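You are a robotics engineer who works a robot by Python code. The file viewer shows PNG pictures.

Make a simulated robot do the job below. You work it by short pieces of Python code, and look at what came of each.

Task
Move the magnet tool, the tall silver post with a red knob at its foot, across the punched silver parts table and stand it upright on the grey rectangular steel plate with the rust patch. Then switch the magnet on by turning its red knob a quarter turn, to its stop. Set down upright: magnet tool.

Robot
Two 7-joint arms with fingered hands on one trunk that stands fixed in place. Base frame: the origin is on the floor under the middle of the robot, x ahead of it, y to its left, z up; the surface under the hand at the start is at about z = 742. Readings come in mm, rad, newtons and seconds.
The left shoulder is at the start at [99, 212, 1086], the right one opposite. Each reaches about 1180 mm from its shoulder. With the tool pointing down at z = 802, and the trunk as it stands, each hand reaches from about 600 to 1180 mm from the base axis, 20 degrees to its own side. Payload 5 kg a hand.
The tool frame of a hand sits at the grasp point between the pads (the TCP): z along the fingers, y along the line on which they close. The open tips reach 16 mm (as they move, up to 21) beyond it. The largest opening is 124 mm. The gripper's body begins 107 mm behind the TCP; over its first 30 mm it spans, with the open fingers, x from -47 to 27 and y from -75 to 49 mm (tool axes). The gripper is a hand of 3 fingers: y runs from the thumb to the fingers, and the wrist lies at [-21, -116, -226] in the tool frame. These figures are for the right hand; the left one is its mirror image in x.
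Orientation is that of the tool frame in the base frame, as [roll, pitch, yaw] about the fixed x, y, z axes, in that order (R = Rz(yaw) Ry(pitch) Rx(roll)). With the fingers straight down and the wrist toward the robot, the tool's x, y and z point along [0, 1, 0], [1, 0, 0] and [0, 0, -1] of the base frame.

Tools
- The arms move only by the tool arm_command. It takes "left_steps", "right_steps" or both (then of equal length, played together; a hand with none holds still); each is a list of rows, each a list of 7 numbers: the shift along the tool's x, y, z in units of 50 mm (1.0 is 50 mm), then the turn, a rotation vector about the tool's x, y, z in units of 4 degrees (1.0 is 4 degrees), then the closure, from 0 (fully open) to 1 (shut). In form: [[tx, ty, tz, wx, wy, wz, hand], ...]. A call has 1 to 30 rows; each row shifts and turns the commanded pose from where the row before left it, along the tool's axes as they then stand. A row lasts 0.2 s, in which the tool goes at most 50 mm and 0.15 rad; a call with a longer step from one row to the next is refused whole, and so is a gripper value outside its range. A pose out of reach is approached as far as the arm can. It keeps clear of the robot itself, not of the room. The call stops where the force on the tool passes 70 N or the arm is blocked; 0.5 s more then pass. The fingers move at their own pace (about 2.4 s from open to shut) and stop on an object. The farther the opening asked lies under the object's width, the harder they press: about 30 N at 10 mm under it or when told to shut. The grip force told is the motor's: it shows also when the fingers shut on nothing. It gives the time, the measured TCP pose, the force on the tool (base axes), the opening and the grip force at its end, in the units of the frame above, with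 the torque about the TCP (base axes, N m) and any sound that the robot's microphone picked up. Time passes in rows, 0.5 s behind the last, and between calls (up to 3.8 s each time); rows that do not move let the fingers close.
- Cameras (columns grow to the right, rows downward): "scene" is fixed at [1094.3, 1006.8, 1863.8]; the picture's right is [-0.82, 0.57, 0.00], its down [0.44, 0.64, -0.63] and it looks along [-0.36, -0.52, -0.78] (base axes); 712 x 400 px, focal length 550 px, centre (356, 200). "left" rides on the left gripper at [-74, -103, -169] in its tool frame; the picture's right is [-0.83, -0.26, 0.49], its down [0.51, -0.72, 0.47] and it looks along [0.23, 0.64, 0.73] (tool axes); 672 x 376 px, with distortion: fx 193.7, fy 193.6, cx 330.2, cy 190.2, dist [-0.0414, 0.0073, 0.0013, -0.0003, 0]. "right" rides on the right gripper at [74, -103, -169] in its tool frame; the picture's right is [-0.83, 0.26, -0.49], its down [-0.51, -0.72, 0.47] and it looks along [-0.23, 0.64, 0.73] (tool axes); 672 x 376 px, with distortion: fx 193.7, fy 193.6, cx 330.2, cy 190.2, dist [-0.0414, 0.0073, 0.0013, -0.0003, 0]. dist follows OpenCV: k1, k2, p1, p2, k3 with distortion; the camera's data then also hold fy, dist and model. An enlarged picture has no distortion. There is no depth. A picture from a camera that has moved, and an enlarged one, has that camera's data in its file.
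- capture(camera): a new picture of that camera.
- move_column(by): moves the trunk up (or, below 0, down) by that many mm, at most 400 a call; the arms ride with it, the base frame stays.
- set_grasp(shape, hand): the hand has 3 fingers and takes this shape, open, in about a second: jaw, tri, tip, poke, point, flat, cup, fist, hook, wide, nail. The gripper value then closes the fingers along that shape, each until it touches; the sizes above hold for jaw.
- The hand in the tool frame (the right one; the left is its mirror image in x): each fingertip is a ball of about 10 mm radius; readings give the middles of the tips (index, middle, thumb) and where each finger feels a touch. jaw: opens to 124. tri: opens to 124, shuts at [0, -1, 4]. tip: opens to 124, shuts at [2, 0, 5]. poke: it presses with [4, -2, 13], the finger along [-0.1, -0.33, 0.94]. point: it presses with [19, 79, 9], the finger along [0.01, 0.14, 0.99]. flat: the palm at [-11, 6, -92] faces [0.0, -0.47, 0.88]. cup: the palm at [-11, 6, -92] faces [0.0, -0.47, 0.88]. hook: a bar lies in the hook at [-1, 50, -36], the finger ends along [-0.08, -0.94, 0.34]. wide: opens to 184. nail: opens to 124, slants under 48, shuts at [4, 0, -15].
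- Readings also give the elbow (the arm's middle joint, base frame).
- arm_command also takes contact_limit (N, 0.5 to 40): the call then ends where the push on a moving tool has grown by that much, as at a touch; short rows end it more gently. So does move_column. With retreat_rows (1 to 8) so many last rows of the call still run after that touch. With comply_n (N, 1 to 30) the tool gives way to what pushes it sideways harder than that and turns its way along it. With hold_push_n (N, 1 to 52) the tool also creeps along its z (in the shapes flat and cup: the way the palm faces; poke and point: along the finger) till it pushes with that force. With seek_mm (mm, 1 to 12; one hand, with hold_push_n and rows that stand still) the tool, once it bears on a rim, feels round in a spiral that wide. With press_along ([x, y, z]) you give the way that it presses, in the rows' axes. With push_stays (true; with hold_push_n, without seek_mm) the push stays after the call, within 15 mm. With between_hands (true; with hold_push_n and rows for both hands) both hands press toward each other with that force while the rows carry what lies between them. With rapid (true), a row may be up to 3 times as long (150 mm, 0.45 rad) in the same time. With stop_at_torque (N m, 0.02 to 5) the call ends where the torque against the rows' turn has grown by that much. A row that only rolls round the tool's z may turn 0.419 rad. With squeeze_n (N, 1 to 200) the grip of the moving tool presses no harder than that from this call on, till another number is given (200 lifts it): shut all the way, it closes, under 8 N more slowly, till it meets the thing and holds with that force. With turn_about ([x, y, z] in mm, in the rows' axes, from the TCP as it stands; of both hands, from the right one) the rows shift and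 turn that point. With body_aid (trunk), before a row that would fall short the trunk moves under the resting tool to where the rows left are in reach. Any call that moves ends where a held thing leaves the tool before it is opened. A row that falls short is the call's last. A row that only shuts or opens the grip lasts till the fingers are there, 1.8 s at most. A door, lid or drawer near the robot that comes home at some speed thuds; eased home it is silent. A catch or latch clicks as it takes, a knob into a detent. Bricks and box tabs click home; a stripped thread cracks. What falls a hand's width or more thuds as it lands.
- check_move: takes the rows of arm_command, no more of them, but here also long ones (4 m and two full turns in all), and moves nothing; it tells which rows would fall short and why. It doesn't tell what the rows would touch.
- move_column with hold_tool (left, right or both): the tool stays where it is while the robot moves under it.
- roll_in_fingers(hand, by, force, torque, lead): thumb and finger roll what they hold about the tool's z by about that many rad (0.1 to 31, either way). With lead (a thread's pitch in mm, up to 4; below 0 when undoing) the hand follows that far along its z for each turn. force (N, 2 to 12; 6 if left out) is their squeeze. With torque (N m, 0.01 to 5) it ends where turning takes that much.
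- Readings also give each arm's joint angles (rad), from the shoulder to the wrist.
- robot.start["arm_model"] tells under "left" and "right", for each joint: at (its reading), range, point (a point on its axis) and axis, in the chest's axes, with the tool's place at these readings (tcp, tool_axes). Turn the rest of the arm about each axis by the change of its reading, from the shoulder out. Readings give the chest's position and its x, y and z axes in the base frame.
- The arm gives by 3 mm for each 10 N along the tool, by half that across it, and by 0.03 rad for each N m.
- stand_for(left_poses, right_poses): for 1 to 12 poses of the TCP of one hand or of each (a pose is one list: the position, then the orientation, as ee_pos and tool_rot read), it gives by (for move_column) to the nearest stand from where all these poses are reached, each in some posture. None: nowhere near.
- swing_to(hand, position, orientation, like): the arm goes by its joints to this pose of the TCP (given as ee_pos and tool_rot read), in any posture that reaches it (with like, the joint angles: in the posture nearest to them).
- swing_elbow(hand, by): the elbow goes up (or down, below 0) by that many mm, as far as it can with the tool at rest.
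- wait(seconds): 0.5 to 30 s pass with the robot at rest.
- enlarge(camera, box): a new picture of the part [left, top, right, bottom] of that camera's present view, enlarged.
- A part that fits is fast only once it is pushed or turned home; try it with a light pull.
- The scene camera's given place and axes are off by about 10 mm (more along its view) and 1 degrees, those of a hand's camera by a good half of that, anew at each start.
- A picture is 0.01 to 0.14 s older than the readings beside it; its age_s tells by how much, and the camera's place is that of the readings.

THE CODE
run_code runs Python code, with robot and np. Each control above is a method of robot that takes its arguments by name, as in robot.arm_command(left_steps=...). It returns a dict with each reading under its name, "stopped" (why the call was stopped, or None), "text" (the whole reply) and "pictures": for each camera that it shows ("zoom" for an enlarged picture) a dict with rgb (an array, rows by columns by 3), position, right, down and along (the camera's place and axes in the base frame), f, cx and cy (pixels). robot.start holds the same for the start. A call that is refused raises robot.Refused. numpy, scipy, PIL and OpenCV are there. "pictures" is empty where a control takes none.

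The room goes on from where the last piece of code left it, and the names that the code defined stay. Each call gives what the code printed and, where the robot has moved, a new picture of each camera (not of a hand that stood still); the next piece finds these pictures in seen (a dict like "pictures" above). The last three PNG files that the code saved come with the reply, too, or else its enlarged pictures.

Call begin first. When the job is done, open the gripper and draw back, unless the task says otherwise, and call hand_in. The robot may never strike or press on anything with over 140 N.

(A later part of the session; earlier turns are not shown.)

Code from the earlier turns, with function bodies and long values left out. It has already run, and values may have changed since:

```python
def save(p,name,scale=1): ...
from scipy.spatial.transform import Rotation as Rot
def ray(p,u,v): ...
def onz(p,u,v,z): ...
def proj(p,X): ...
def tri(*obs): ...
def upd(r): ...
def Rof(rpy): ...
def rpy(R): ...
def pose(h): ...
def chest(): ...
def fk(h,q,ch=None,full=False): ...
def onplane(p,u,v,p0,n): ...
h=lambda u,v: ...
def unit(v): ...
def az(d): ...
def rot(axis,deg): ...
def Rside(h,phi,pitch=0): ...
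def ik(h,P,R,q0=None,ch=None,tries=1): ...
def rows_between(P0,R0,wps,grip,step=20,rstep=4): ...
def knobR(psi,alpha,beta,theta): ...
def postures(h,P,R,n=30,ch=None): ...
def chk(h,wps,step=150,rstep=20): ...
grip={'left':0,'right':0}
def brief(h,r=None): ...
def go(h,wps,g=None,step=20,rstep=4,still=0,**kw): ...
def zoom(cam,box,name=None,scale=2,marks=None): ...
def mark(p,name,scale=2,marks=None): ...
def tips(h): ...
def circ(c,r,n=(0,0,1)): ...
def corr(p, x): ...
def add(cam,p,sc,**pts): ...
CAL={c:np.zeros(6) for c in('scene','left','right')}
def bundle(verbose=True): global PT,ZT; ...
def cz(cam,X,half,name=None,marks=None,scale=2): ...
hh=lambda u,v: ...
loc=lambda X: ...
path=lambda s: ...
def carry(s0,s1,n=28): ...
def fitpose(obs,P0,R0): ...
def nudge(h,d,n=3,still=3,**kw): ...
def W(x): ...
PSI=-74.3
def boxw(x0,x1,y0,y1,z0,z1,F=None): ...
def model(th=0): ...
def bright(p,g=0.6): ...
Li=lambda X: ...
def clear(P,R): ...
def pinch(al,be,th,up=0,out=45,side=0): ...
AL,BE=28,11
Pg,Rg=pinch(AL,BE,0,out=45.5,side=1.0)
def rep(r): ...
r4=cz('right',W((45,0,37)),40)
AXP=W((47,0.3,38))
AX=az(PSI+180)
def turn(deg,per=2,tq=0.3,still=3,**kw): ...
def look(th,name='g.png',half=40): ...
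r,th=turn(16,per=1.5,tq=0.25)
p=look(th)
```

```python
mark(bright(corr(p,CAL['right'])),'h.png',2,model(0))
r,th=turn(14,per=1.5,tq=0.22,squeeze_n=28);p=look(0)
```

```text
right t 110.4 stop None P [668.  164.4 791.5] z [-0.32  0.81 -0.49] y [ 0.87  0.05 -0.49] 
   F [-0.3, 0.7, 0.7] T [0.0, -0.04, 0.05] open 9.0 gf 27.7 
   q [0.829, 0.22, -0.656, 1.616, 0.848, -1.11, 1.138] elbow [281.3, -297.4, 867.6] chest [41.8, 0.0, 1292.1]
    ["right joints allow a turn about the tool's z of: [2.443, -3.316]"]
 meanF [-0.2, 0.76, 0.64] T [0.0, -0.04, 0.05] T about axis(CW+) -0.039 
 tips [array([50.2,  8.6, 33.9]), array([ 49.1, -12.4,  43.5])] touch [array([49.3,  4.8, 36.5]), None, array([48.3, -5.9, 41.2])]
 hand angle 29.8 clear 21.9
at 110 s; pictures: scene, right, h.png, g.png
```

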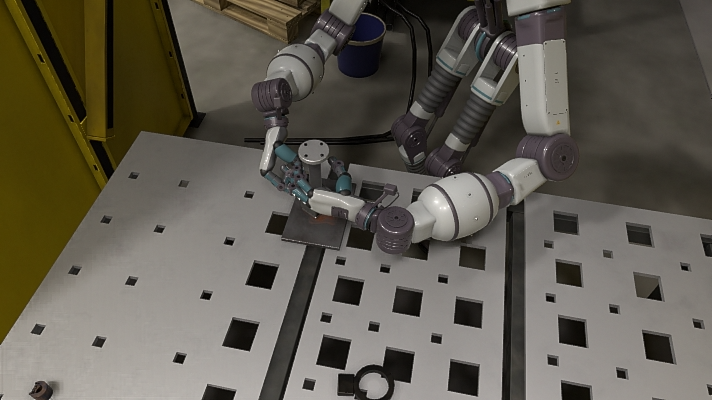

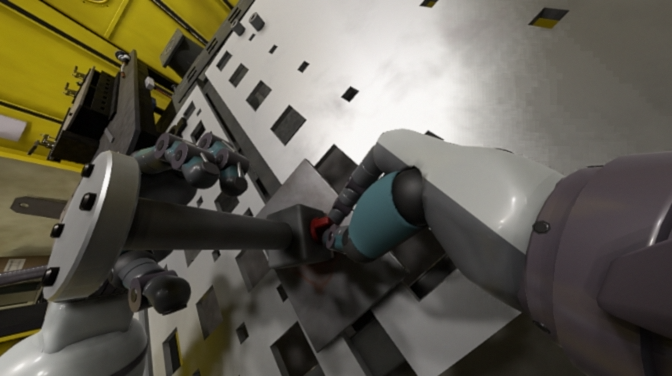

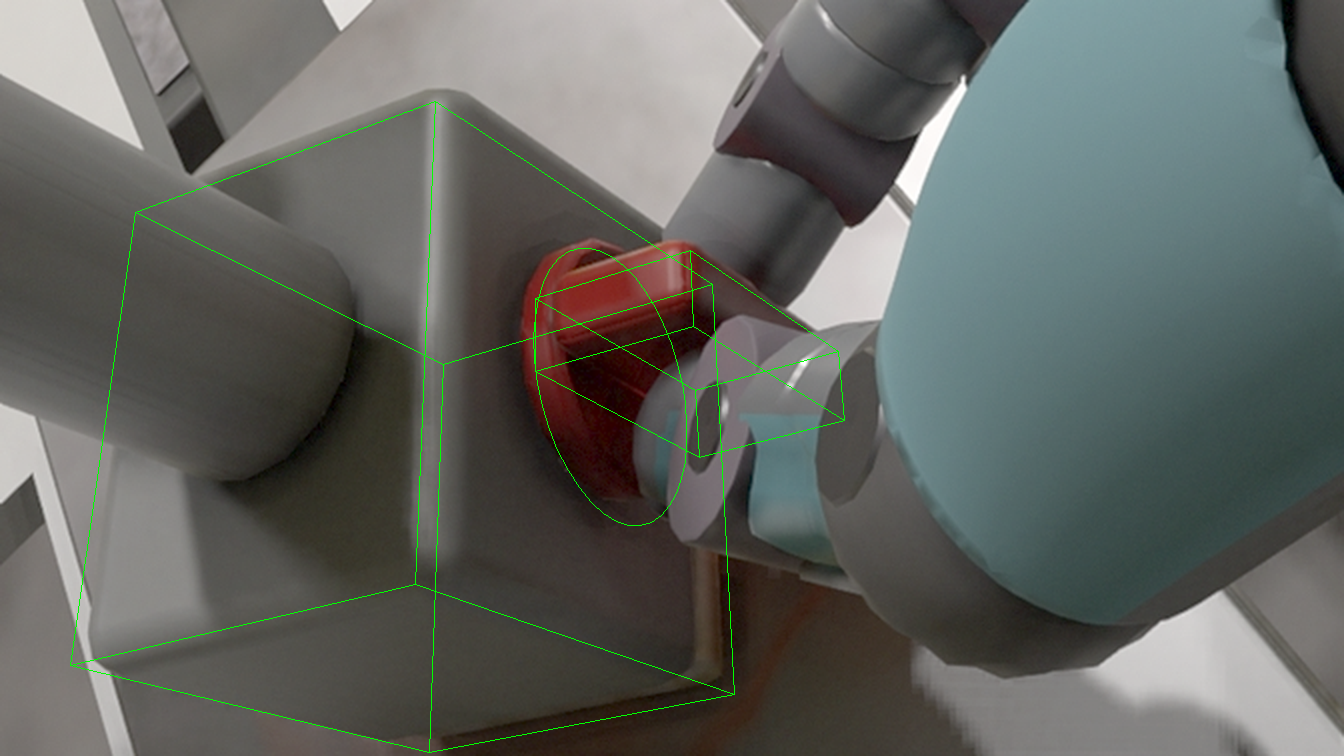

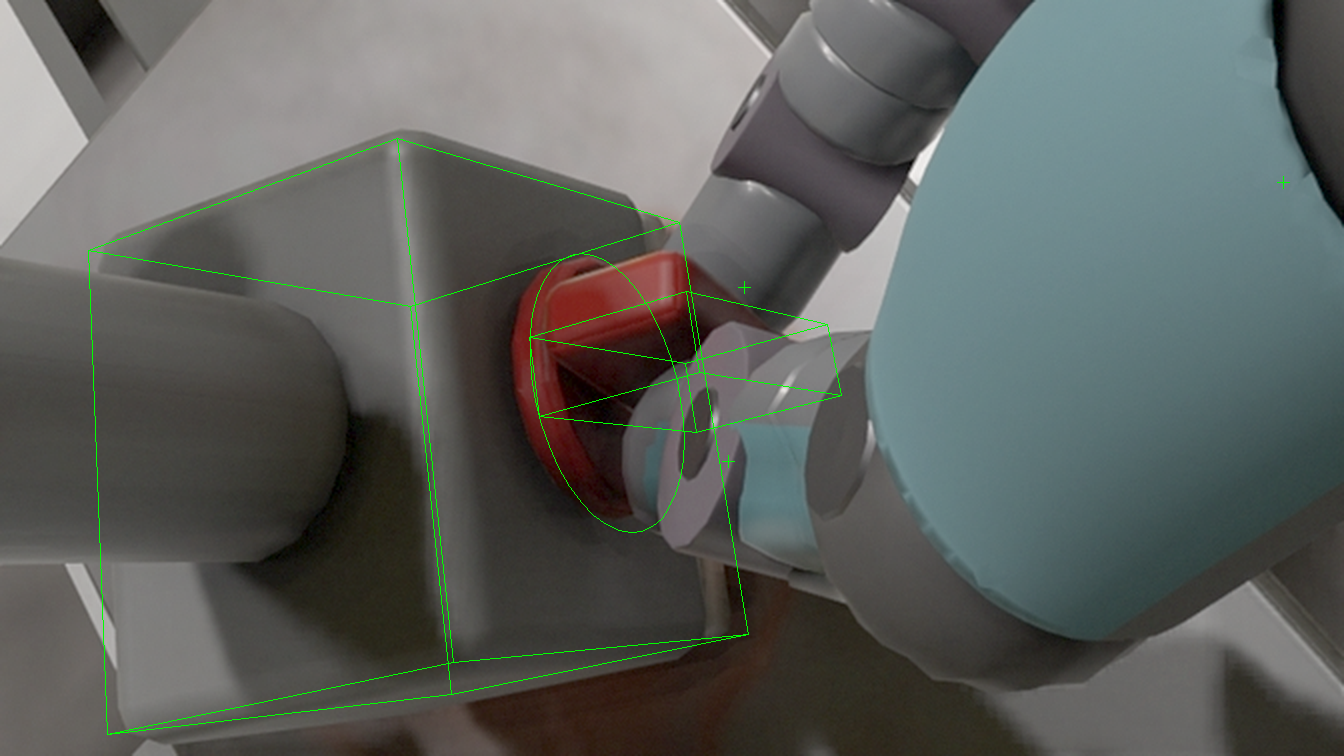

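```python
r,th=turn(35,per=2,tq=0.25,squeeze_n=22);p=look(th-8)
```

```text
right t 114.9 stop None P [666.7 164.5 790.8] z [-0.58  0.74 -0.35] y [ 0.45 -0.07 -0.89] 
   F [-0.7, -2.4, 0.4] T [0.1, -0.03, 0.04] open 9.1 gf 22.2 
   q [1.056, 0.152, -0.726, 1.325, 1.103, -1.534, 1.4] elbow [372.4, -258.0, 924.8] chest [41.5, -0.3, 1292.4]
    ["right joints allow a turn about the tool's z of: [1.396, -2.443]"]
 meanF [-1.98, -2.36, 0.52] T [0.1, -0.03, 0.04] T about axis(CW+) -0.056 
 tips [array([48.5,  4.4, 28.5]), array([46.7, -8. , 48.8])] touch [array([49.4,  0.1, 33.7]), None, array([45.4, -4.6, 43.2])]
 hand angle 64.9 clear 8.8
at 115 s; pictures: scene, right, g.png
```

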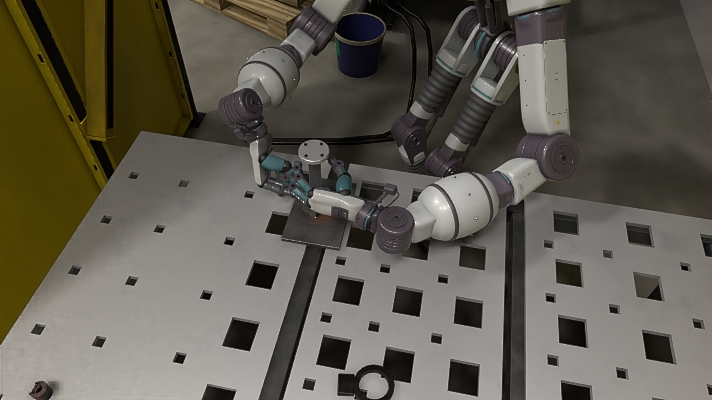

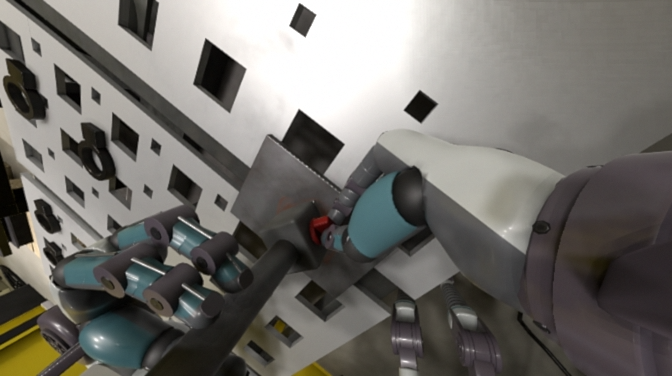

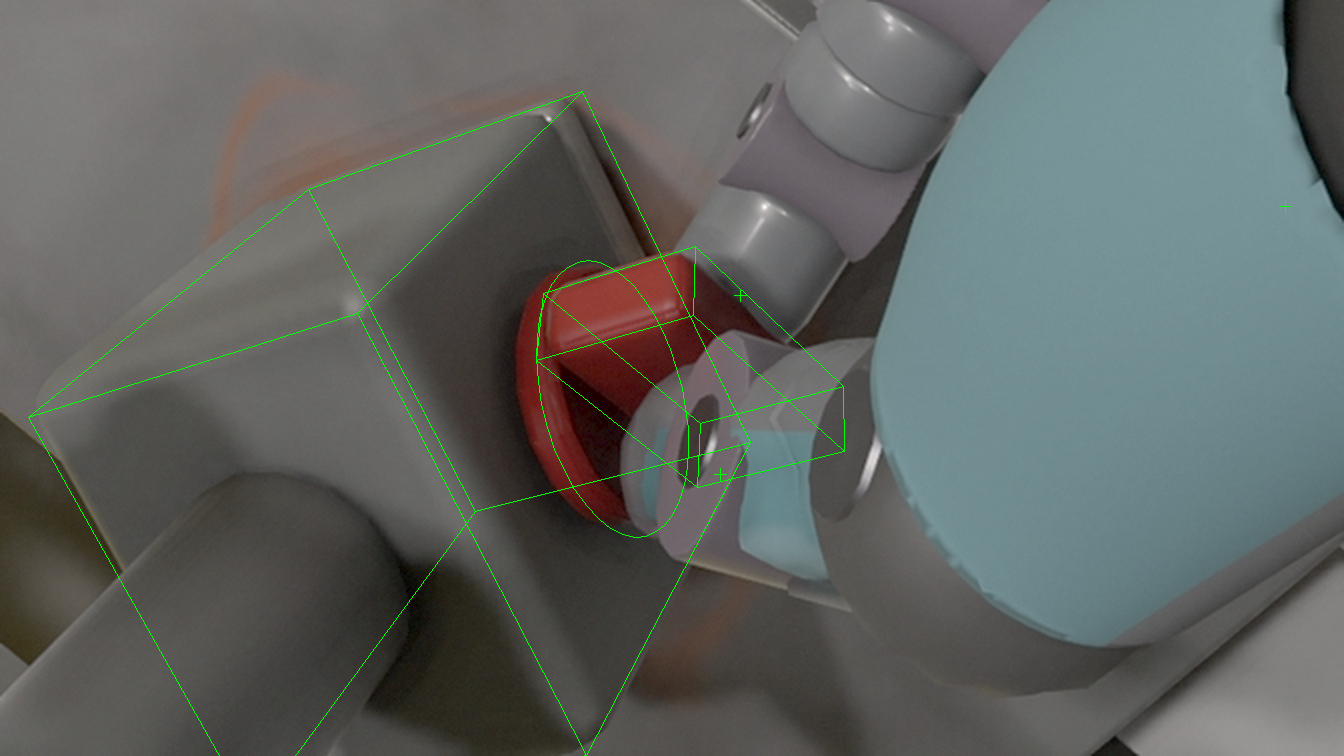

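```python
P,R=pose('right')
piv=W((47.5,-1,38.5));side=az(PSI+90)
for add_p in (0,5,8):
    Qp=rot(side,-add_p);P2=piv+Qp@(P-piv);R2=Qp@R
    print(add_p,'z',R2[:,2],[(t,clear(AXP+rot(AX,t-th)@(P2-AXP),rot(AX,t-th)@R2).min().round(1),int(clear(AXP+rot(AX,t-th)@(P2-AXP),rot(AX,t-th)@R2).argmin())) for t in(65,80,90,100,110)])
Qp=rot(side,-6);assert (Qp@R)[2,2]<R[2,2]
w=(R.T@side*-6/4/6).tolist()
r=upd(robot.arm_command(right_steps=[[0,0,0]+w+[1]]*6+[[0]*6+[1]]*3,turn_about=(R.T@(piv-P)).tolist()));rep(r)
r,th=turn(22,per=1.5,tq=0.2);p=look(th-8)
```

```text
0 z [-0.58  0.74 -0.35] [(65, np.float64(8.8), 1), (80, np.float64(5.1), 1), (90, np.float64(3.4), 1), (100, np.float64(2.3), 3), (110, np.float64(-4.8), 3)]
5 z [-0.57  0.7  -0.43] [(65, np.float64(10.4), 1), (80, np.float64(6.7), 1), (90, np.float64(4.9), 1), (100, np.float64(3.7), 1), (110, np.float64(0.5), 3)]
8 z [-0.56  0.68 -0.47] [(65, np.float64(11.5), 1), (80, np.float64(7.7), 1), (90, np.float64(5.8), 1), (100, np.float64(4.6), 1), (110, np.float64(3.7), 3)]
 meanF [-2.36, -3.1, 0.29] T [0.29, 0.06, 0.15] T about axis(CW+) -0.021 
 tips [array([49.3,  5.3, 28.2]), array([46.4, -7. , 50.1])] touch [array([49.2,  2.6, 33.7]), None, array([40.4, -4.9, 45.2])]
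right t 120.6 stop None P [668.2 166.4 792.8] z [-0.7   0.67 -0.27] y [ 0.13 -0.25 -0.96] 
   F [-3.3, -2.9, 2.1] T [0.19, 0.0, 0.04] open 9.4 gf 21.9 
   q [1.272, 0.103, -0.944, 1.023, 1.367, -1.698, 1.545] elbow [440.2, -233.3, 989.6] chest [41.0, 0.8, 1292.4]
    ["right joints allow a turn about the tool's z of: [0.698, -2.443]"]
 meanF [-3.49, -3.61, 2.56] T [0.19, 0.0, 0.04] T about axis(CW+) -0.051 
 tips [array([49.3,  0.7, 27.1]), array([46.5, -2.6, 51.9])] touch [array([49.1, -1.1, 33.7]), None, array([41.8, -1.9, 45.7])]
 hand angle 86.8 clear 6.1
at 121 s; pictures: scene, right, g.png
```

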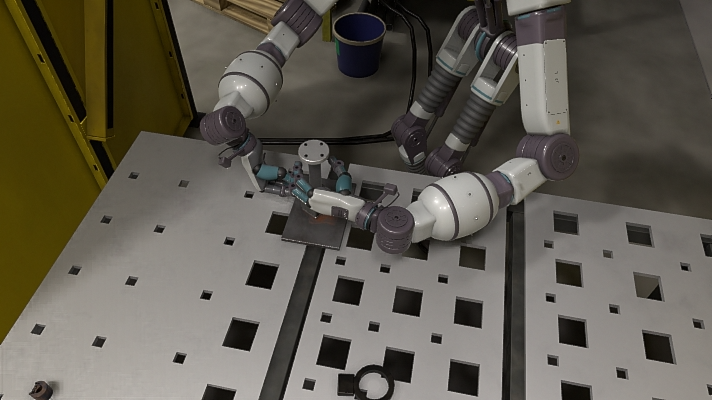

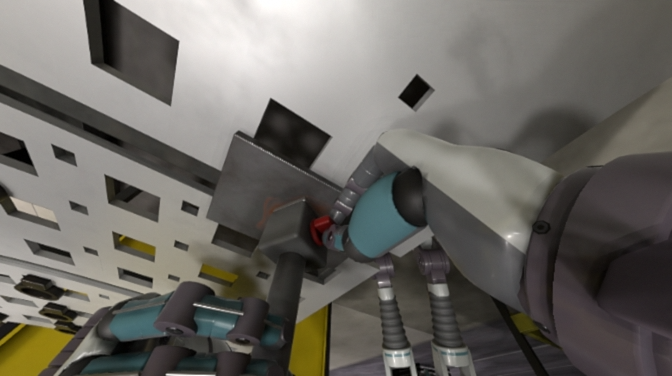

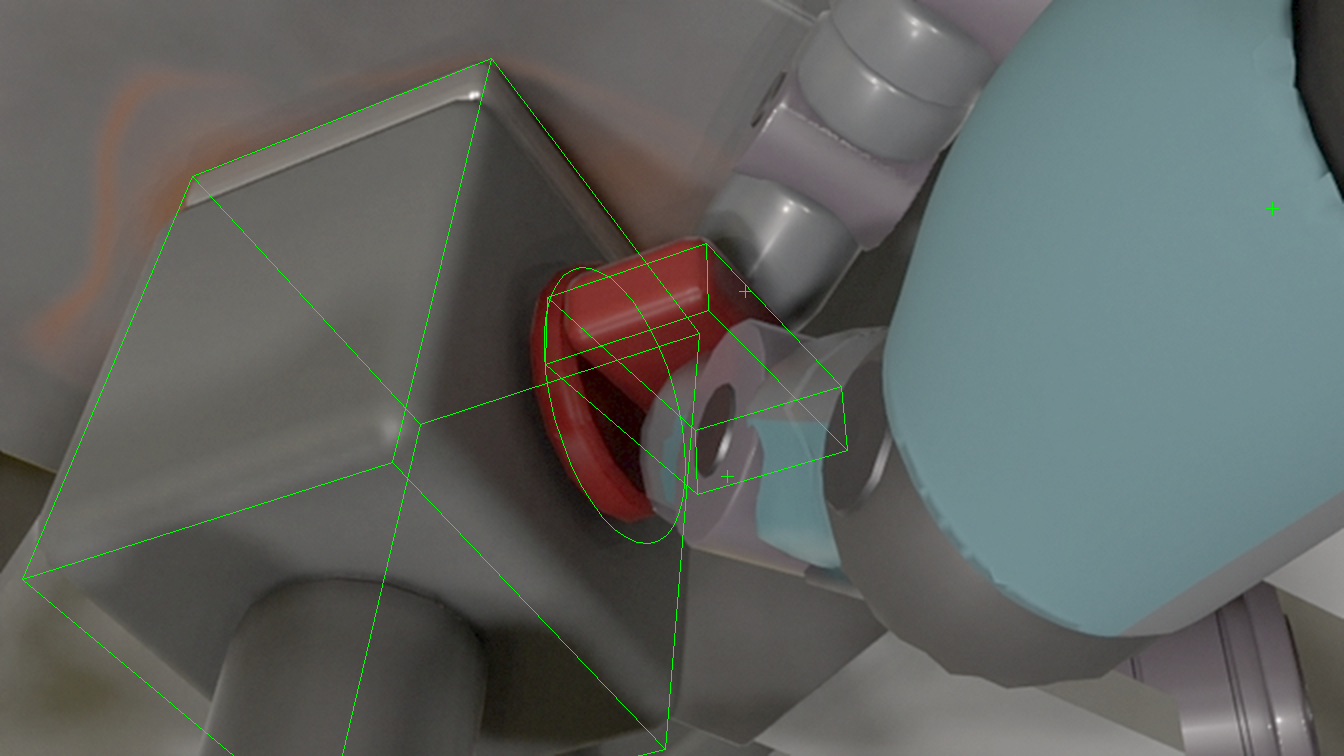

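```python
r=nudge('right',[-0.8,-0.8,0.3],n=2);rep(r)
for i in range(3):
    r,th=turn(6,per=1,tq=0.15,still=4)
    if r['stopped'] or np.array(r['right_torque'])@AX<-0.14 or r['right_mean force'][2]>8: break
p=look(90)
```

```text
meanF [-2.81, -1.02, -1.0] T [0.19, 0.02, 0.05] T about axis(CW+) -0.032 
 tips [array([48.6,  0.2, 27.6]), array([46.7, -1.9, 50.4])] touch [array([50.6, -0.2, 33. ]), None, array([41.7, -1.8, 45.8])]
right t 123.8 stop None P [669.2 165.2 793.1] z [-0.72  0.66 -0.22] y [ 0.03 -0.28 -0.96] 
   F [-1.9, -2.8, 1.9] T [0.21, 0.11, 0.05] open 9.5 gf 22.3 
   q [1.321, 0.079, -0.998, 0.918, 1.457, -1.74, 1.555] elbow [450.7, -222.0, 1010.9] chest [41.1, -1.1, 1291.1]
    ["right joints allow a turn about the tool's z of: [0.524, -2.443]", 'heard: click']
 meanF [-1.37, -2.71, 2.21] T [0.21, 0.11, 0.05] T about axis(CW+) 0.049 
 tips [array([49.9,  0.5, 26.5]), array([47.1,  0.8, 50.9])] touch [array([49.9,  1.1, 33.2]), None, array([42.4, -0. , 46.3])]
 hand angle 92.9 clear 5.3
right t 126.7 stop None P [668.1 163.5 793.7] z [-0.74  0.65 -0.17] y [-0.06 -0.31 -0.95] 
   F [-3.9, -5.8, 1.3] T [0.08, -0.01, 0.08] open 10.0 gf 22.4 
   q [1.346, 0.033, -0.998, 0.803, 1.485, -1.81, 1.55] elbow [458.7, -199.6, 1016.0] chest [40.6, -1.6, 1291.1]
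    ["right joints allow a turn about the tool's z of: [0.349, -2.443]"]
 meanF [-2.73, -2.85, 0.6] T [0.08, -0.01, 0.08] T about axis(CW+) -0.031 
 tips [array([48.6,  0.8, 26.6]), array([47. ,  1.8, 51.9])] touch [array([48.7,  0.6, 33.5]), None, array([44.4,  0.6, 45.9])]
 hand angle 98.7 clear 5.1
right t 130.4 stop None P [668.3 163.9 793.7] z [-0.76  0.65 -0.11] y [-0.16 -0.33 -0.93] 
   F [-3.2, -4.5, 1.6] T [0.14, -0.06, 0.06] open 9.2 gf 22.2 
   q [1.4, -0.024, -1.065, 0.632, 1.571, -1.859, 1.52] elbow [471.8, -166.6, 1039.5] chest [41.3, -0.5, 1292.2]
    ["right joints allow a turn about the tool's z of: [0.175, -2.443]"]
 meanF [-3.57, -4.65, 1.37] T [0.14, -0.06, 0.06] T about axis(CW+) -0.096 
 tips [array([50.1, -1.4, 27.9]), array([46.5,  0.4, 51.7])] touch [array([50.6, -1.6, 33.6]), None, array([43.7,  1.5, 45.5])]
 hand angle 105.0 clear 4.5
at 130 s; pictures: scene, right, g.png
```

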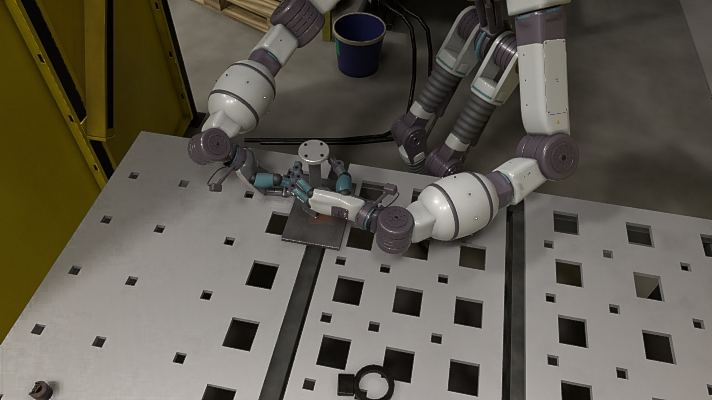

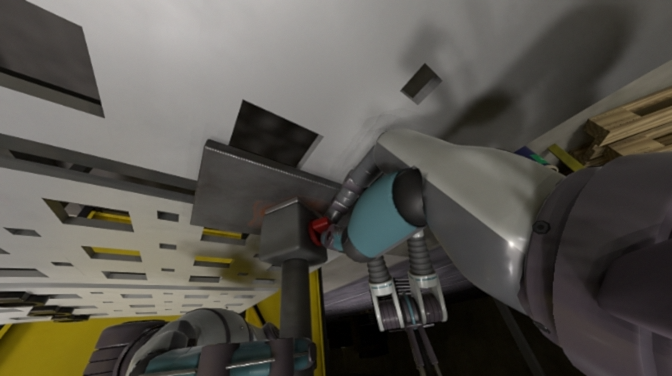

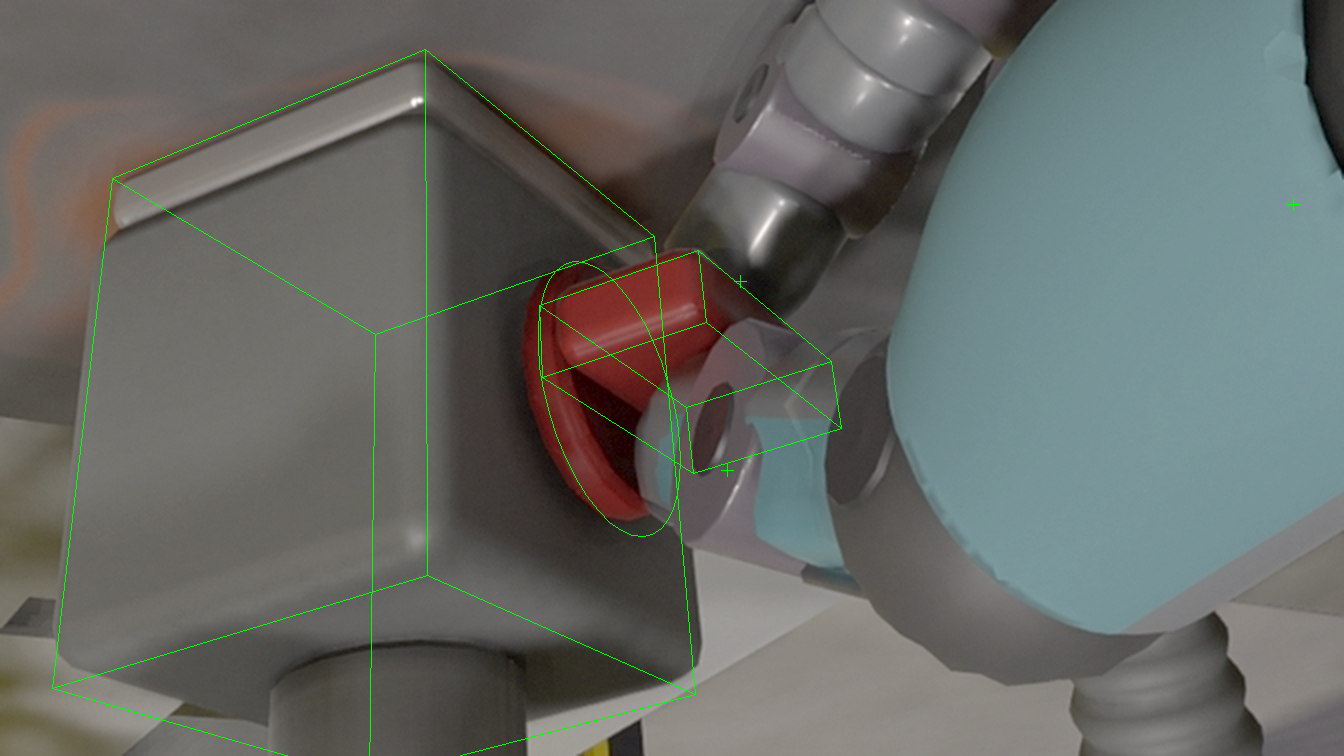

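```python
pA=p
r,th=turn(5,per=1,tq=0.15,still=4,squeeze_n=26)
r=upd(robot.wait(seconds=1));rep(r)
p=look(90)
```

```text
right t 133.4 stop stopped in row 8 (right hand): the torque grew by the amount asked; the commanded pose is now the measured one P [670.4 166.3 792.6] z [-0.76  0.65 -0.06] y [-0.22 -0.35 -0.91] 
   F [-1.0, -2.7, -0.5] T [0.18, -0.14, -0.02] open 8.8 gf 26.0 
   q [1.473, -0.068, -1.258, 0.482, 1.777, -1.859, 1.475] elbow [483.6, -145.1, 1064.8] chest [41.0, -0.2, 1291.0]
    ["right joints allow a turn about the tool's z of: [0.0, -2.443]", 'stopped in row 8 (right hand): the torque grew by the amount asked; the commanded pose is now the measured one']
 meanF [-3.12, -2.86, -1.12] T [0.18, -0.14, -0.02] T about axis(CW+) -0.183 
 tips [array([49.9, -2.1, 27.8]), array([45.5,  3.8, 51. ])] touch [array([49.1, -1.6, 34. ]), None, array([43.4,  4.2, 45.3])]
 hand angle 109.3 clear 1.3
 meanF [-1.43, -1.76, -0.24] T [0.22, -0.13, -0.01] T about axis(CW+) -0.185 
 tips [array([50. , -2.3, 27.9]), array([45.7,  3.6, 51.1])] touch [array([49. , -1.8, 34.5]), None, array([44.1,  3.2, 45.7])]
at 134 s; pictures: scene, right, g.png
```

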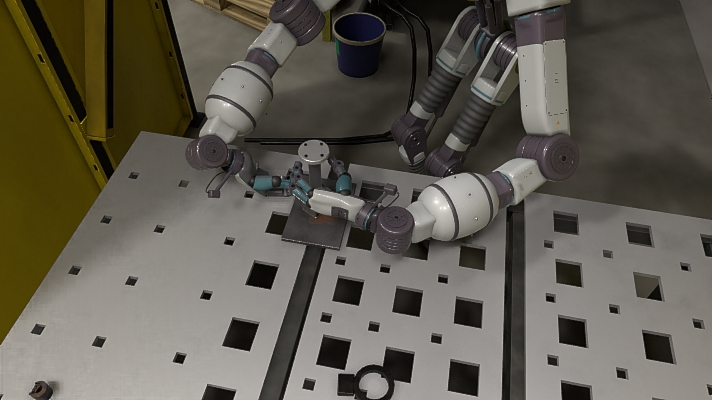

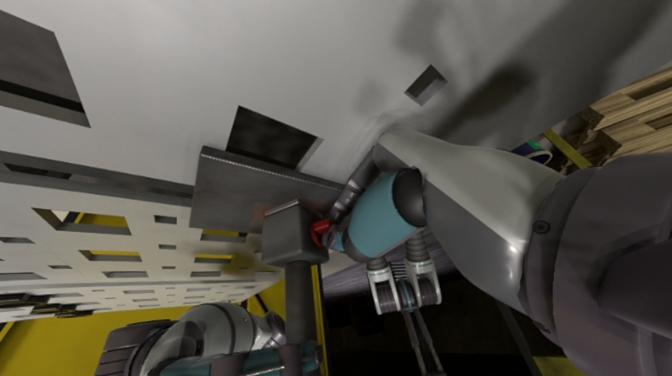

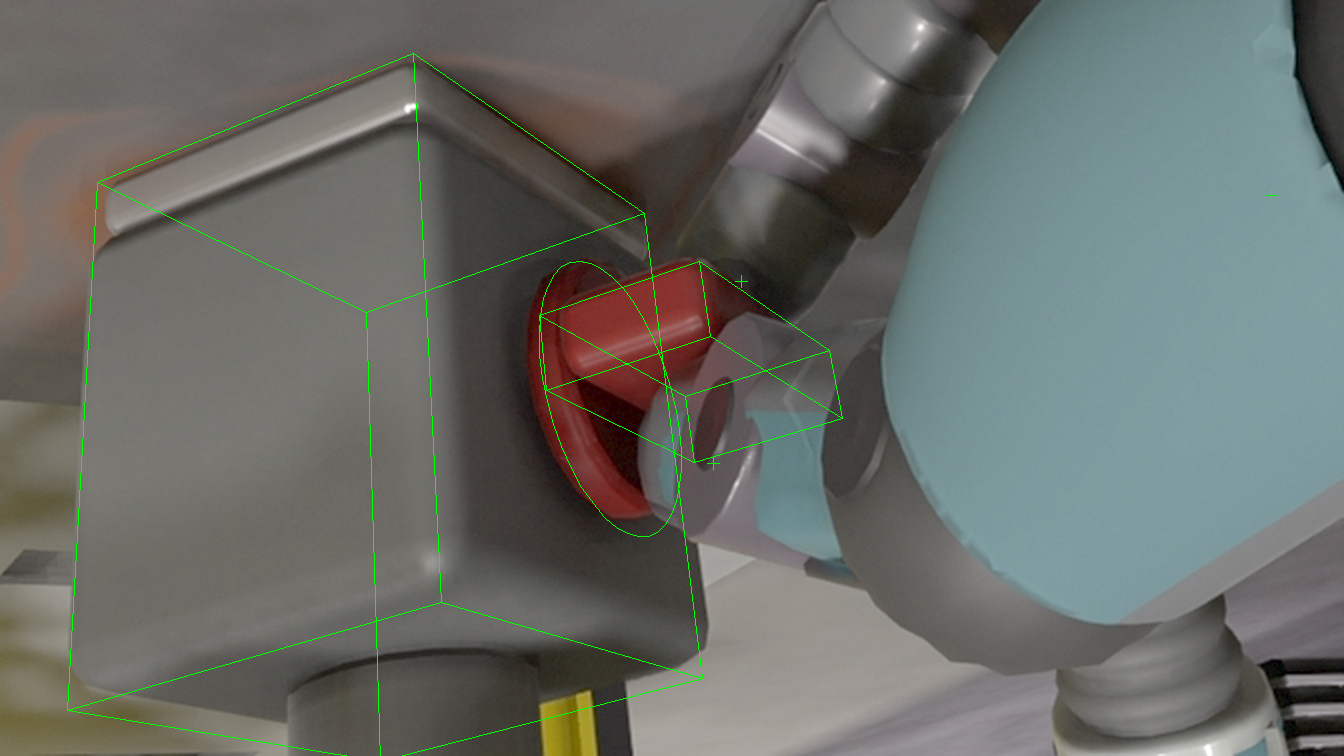

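```python
r,th=turn(-7,per=1,tq=0.5,still=2,squeeze_n=15)
grip['right']=0.87
r=upd(robot.arm_command(right_steps=[[0,0,0,0,0,0,0.87]]*4));rep(r);print(r['right_opening'])
r=nudge('right',az(PSI)*22+[0,0,1.0],n=11,still=2,contact_limit=5);brief('right',r);rep(r)
p=look(90)
```

```text
right t 136.3 stop None P [669.4 165.5 792.5] z [-0.75  0.65 -0.13] y [-0.12 -0.32 -0.94] 
   F [1.6, -2.2, 1.0] T [0.21, -0.01, -0.04] open 10.3 gf 14.8 
   q [1.466, 0.038, -1.306, 0.709, 1.805, -1.735, 1.525] elbow [484.8, -194.4, 1058.4] chest [43.2, -1.2, 1290.2]
    ["right joints allow a turn about the tool's z of: [0.175, -2.443]"]
 meanF [2.52, -1.13, 1.13] T [0.21, -0.01, -0.04] T about axis(CW+) -0.066 
 tips [array([49.7, -0.9, 27.3]), array([46. ,  2.7, 52. ])] touch [array([49.5, -1.9, 33.1]), None, array([41.7,  1.9, 46. ])]
 hand angle 102.5 clear 3.4
 meanF [1.72, -2.43, 0.57] T [0.06, 0.01, -0.03] T about axis(CW+) -0.007 
 tips [array([51.3, -2.4, 23.2]), array([45.8,  1.4, 53.9])] touch [None, None, array([35.4, -0.1, 51.3])]
14.5
right t 140.8 stop None P [675.4 144.1 793.7] z [-0.75  0.65 -0.13] y [-0.12 -0.33 -0.94] 
   F [0.1, 0.4, -1.0] T [0.03, 0.01, -0.03] open 17.3 gf 0.2 
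   q [1.468, 0.065, -1.299, 0.714, 1.798, -1.752, 1.511] elbow [484.4, -208.0, 1057.6] chest [42.9, -1.0, 1290.2]
    ["right joints allow a turn about the tool's z of: [0.349, -2.443]"]
 meanF [0.18, 0.11, 0.5] T [0.03, 0.01, -0.03] T about axis(CW+) 0.002 
 tips [array([74.2, -4.4, 23. ]), array([65.5,  1.3, 58.5])] touch []
at 141 s; pictures: scene, right, g.png
```

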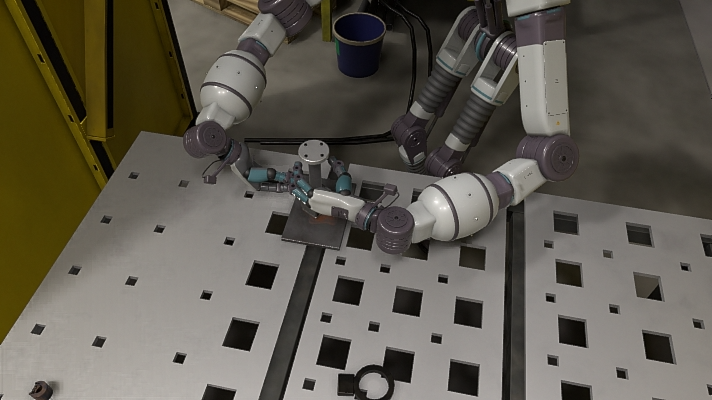

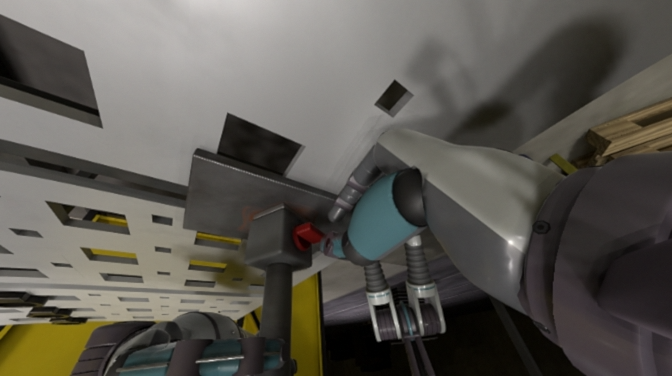

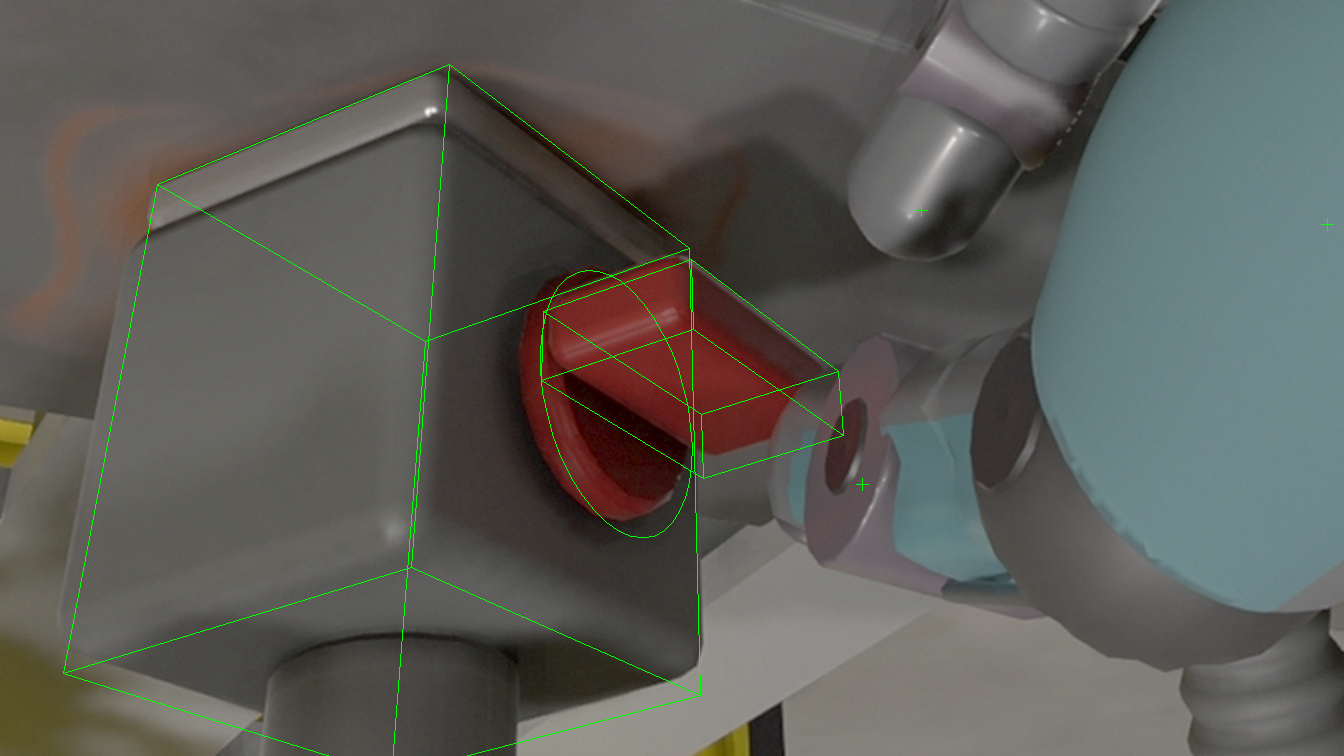

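```python
P,R=pose('right')
P1=P+az(PSI)*15+[0,0,12];P2=P1+az(PSI)*25+[0,0,50]
R2=rot(AX,-45)@R
r=go('right',[(P1,R),(P2,rot(AX,-10)@R),(P2+az(PSI)*20+[0,0,20],R2)],step=5,rstep=2.5,contact_limit=8)
pf=cz('right',W((40,0,37)),30);mark(bright(corr(pf,CAL['right'])),'g.png',2,model(90))
P,R=pose('left')
grip['left']=0.15
r=upd(robot.arm_command(left_steps=[[0,0,0,0,0,0,0.15]]*2));
r=go('left',[(P-R[:,2]*90,R)],step=6,contact_limit=4)
```

```text
right t 148.0 stop None P [692.9  85.9 875.5] z [-0.5   0.72 -0.48] y [ 0.58 -0.13 -0.8 ] 
   F [-1.0, 0.4, 0.0] T [0.0, -0.01, 0.0] open 17.3 gf 0.1 
   q [1.447, 0.508, -1.246, 1.538, 1.471, -1.218, 1.567] elbow [440.3, -413.2, 1074.4] chest [42.0, -0.2, 1291.5]
    ["right joints allow a turn about the tool's z of: [1.745, -2.967]"]
left t 153.3 stop None P [675.9 304.  914.6] z [-0.26 -0.97 -0.  ] y [ 0.97 -0.26 -0.  ] 
   F [0.7, 0.7, -0.1] T [0.02, -0.01, -0.02] open 105.1 gf 0.0 
   q [0.641, 0.689, -0.138, 1.351, 2.276, -1.223, -0.021] elbow [184.1, 510.9, 927.6] chest [42.2, 0.1, 1291.7]
    ["left joints allow a turn about the tool's z of: [1.396, -2.443]"]
at 153 s; pictures: scene, right, left, g.png
```

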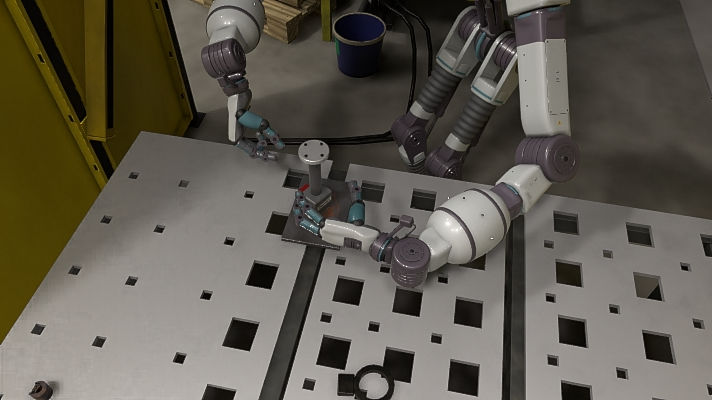

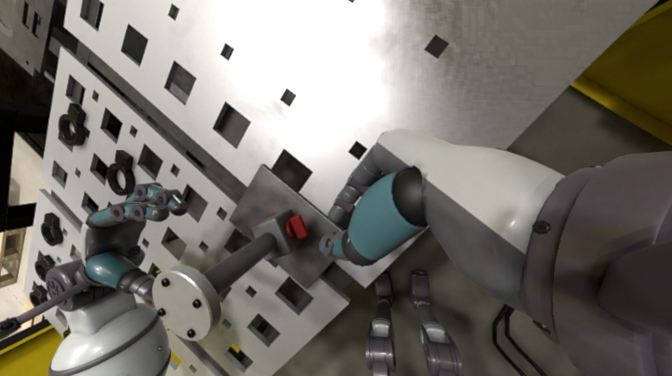

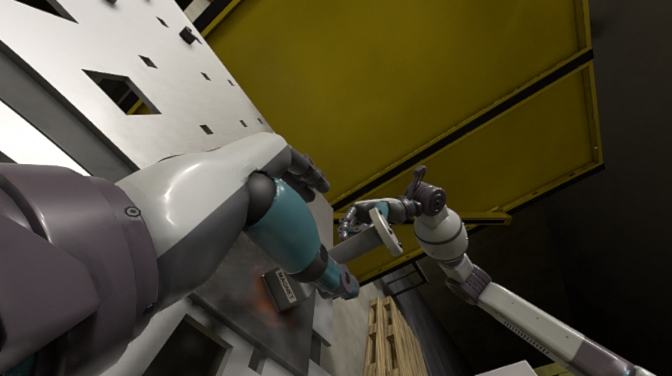

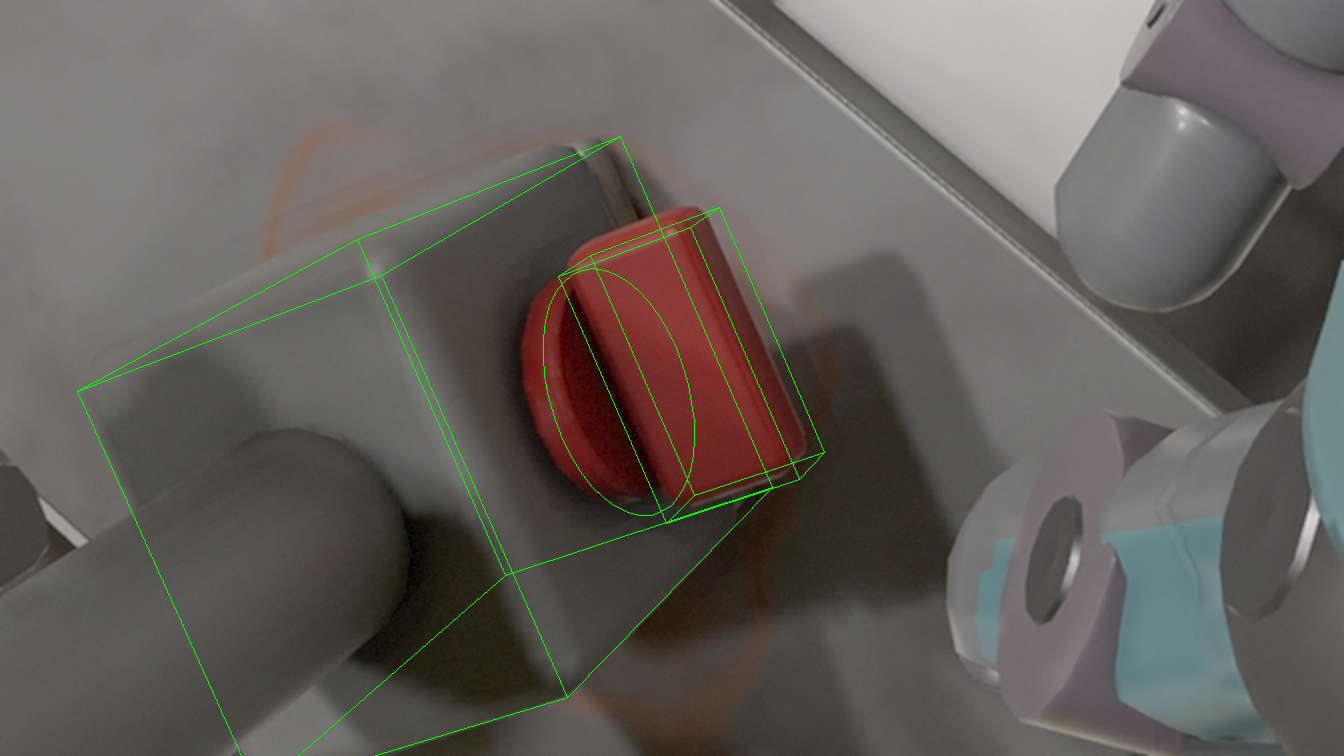

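```python
P,R=pose('left')
r=go('left',[(np.array([640,440,1040.]),Rside('left',-70))],g=0,step=12,rstep=3)
P,R=pose('right')
r=go('right',[(P+az(PSI)*70+[0,0,130],R)],step=10)
grip['right']=0
r=upd(robot.arm_command(right_steps=[[0,0,0,0,0,0,0]]*3,squeeze_n=200));brief('right',r)
r=upd(robot.wait(seconds=3))
pf=cz('right',W((40,0,37)),30);mark(bright(corr(pf,CAL['right'])),'g.png',2,model(90))
zf=zoom('scene',[215,130,435,260]);mark(corr(zf,CAL['scene']),'h.png',2,[PT[k] for k in('p1','p3','p4','n1','n2','n3','n4')])
```

```text
left t 156.9 stop None P [ 639.9  437.3 1038.8] z [ 0.34 -0.94 -0.  ] y [ 0.94  0.34 -0.  ] 
   F [-0.3, -0.2, 1.4] T [0.0, -0.02, 0.01] open 123.4 gf 0.0 
   q [0.138, 0.86, 0.316, 1.827, 2.258, -0.597, 0.253] elbow [14.7, 581.0, 979.8] chest [42.2, -0.0, 1291.3]
    ["left joints allow a turn about the tool's z of: [2.967, -2.443]"]
right t 160.3 stop None P [ 711.9   18.5 1004.1] z [-0.5   0.72 -0.48] y [ 0.58 -0.13 -0.8 ] 
   F [0.3, 0.9, -1.1] T [-0.02, -0.04, 0.02] open 17.3 gf 0.0 
   q [1.573, 0.613, -1.161, 1.6, 1.611, -1.372, 1.567] elbow [442.6, -458.4, 1138.1] chest [42.1, -0.1, 1291.7]
    ["right joints allow a turn about the tool's z of: [1.745, -2.967]"]
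right t 165.8 stop None P [ 711.9   18.4 1003.9] z [-0.5   0.72 -0.48] y [ 0.58 -0.13 -0.8 ] 
   F [-0.8, 0.0, 0.5] T [0.0, 0.01, -0.01] open 112.7 gf 0.1 
   q [1.573, 0.614, -1.162, 1.6, 1.613, -1.372, 1.566] elbow [442.6, -458.4, 1138.1] chest [42.2, -0.0, 1291.7]
    ["right joints allow a turn about the tool's z of: [1.745, -2.967]"]
at 171 s; pictures: scene, right, left, g.png, h.png
```

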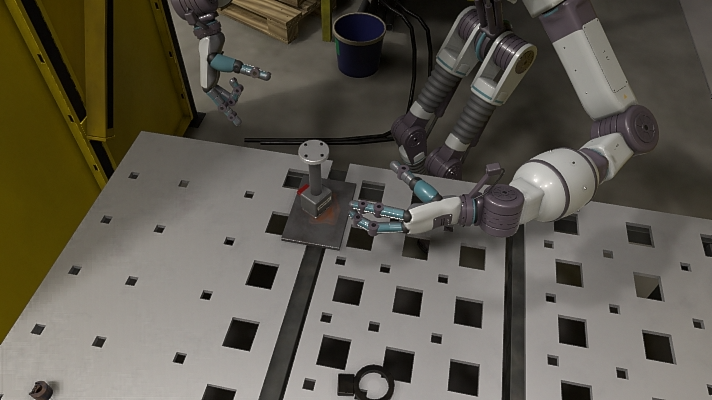

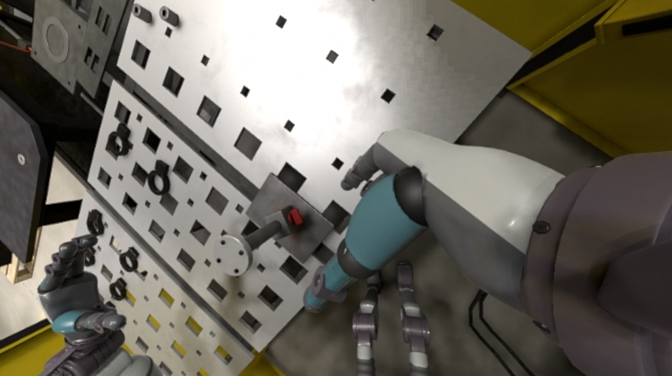

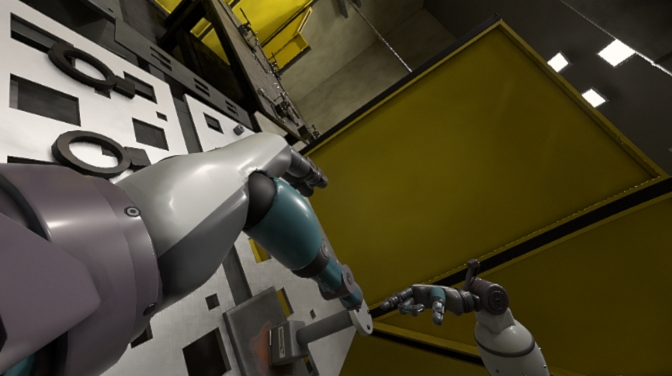

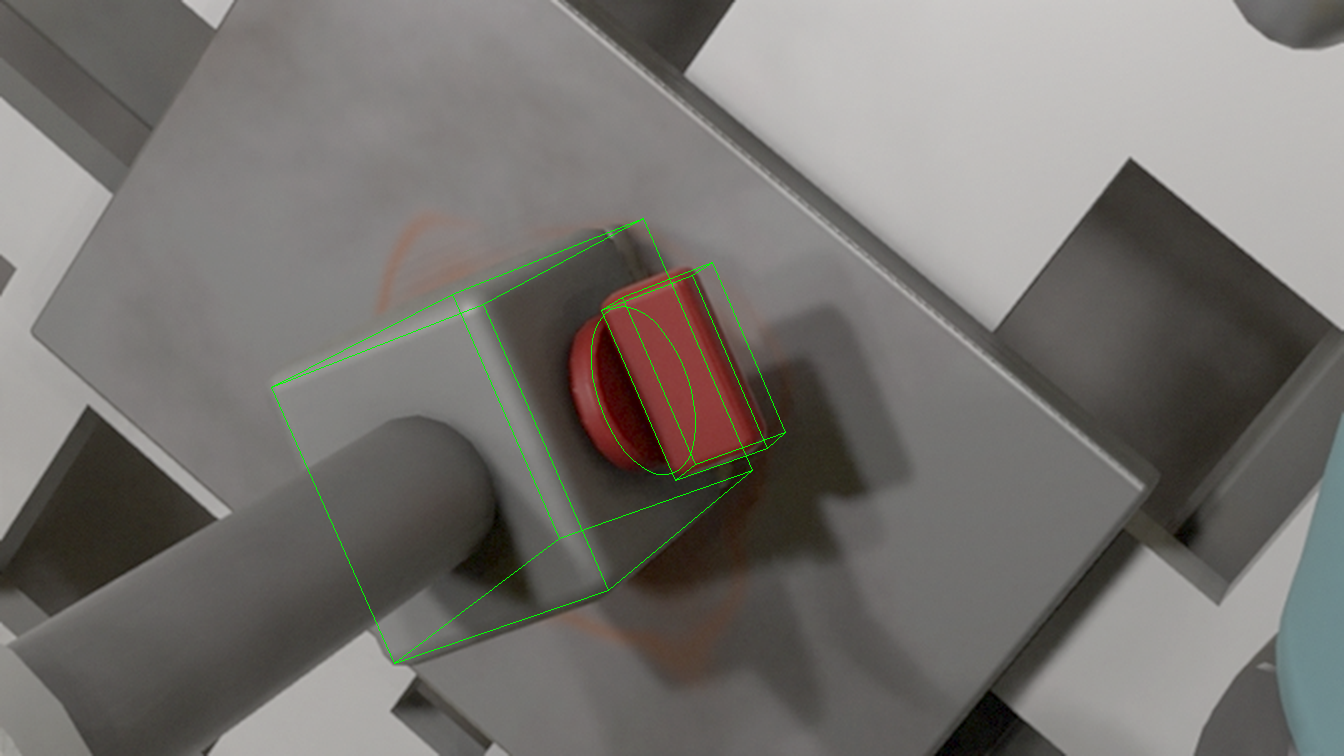

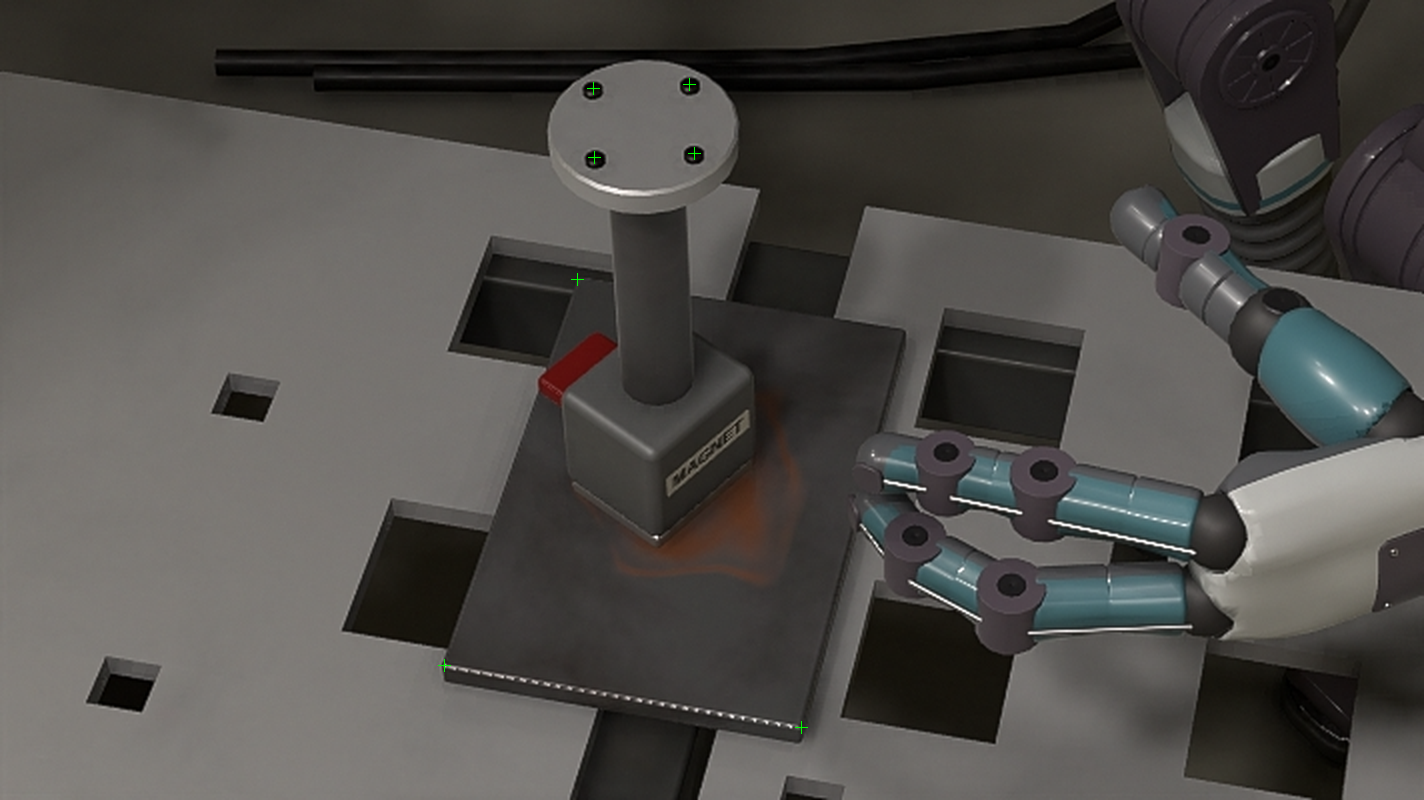

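Request:
hand_in()

```text
Handed in.
```

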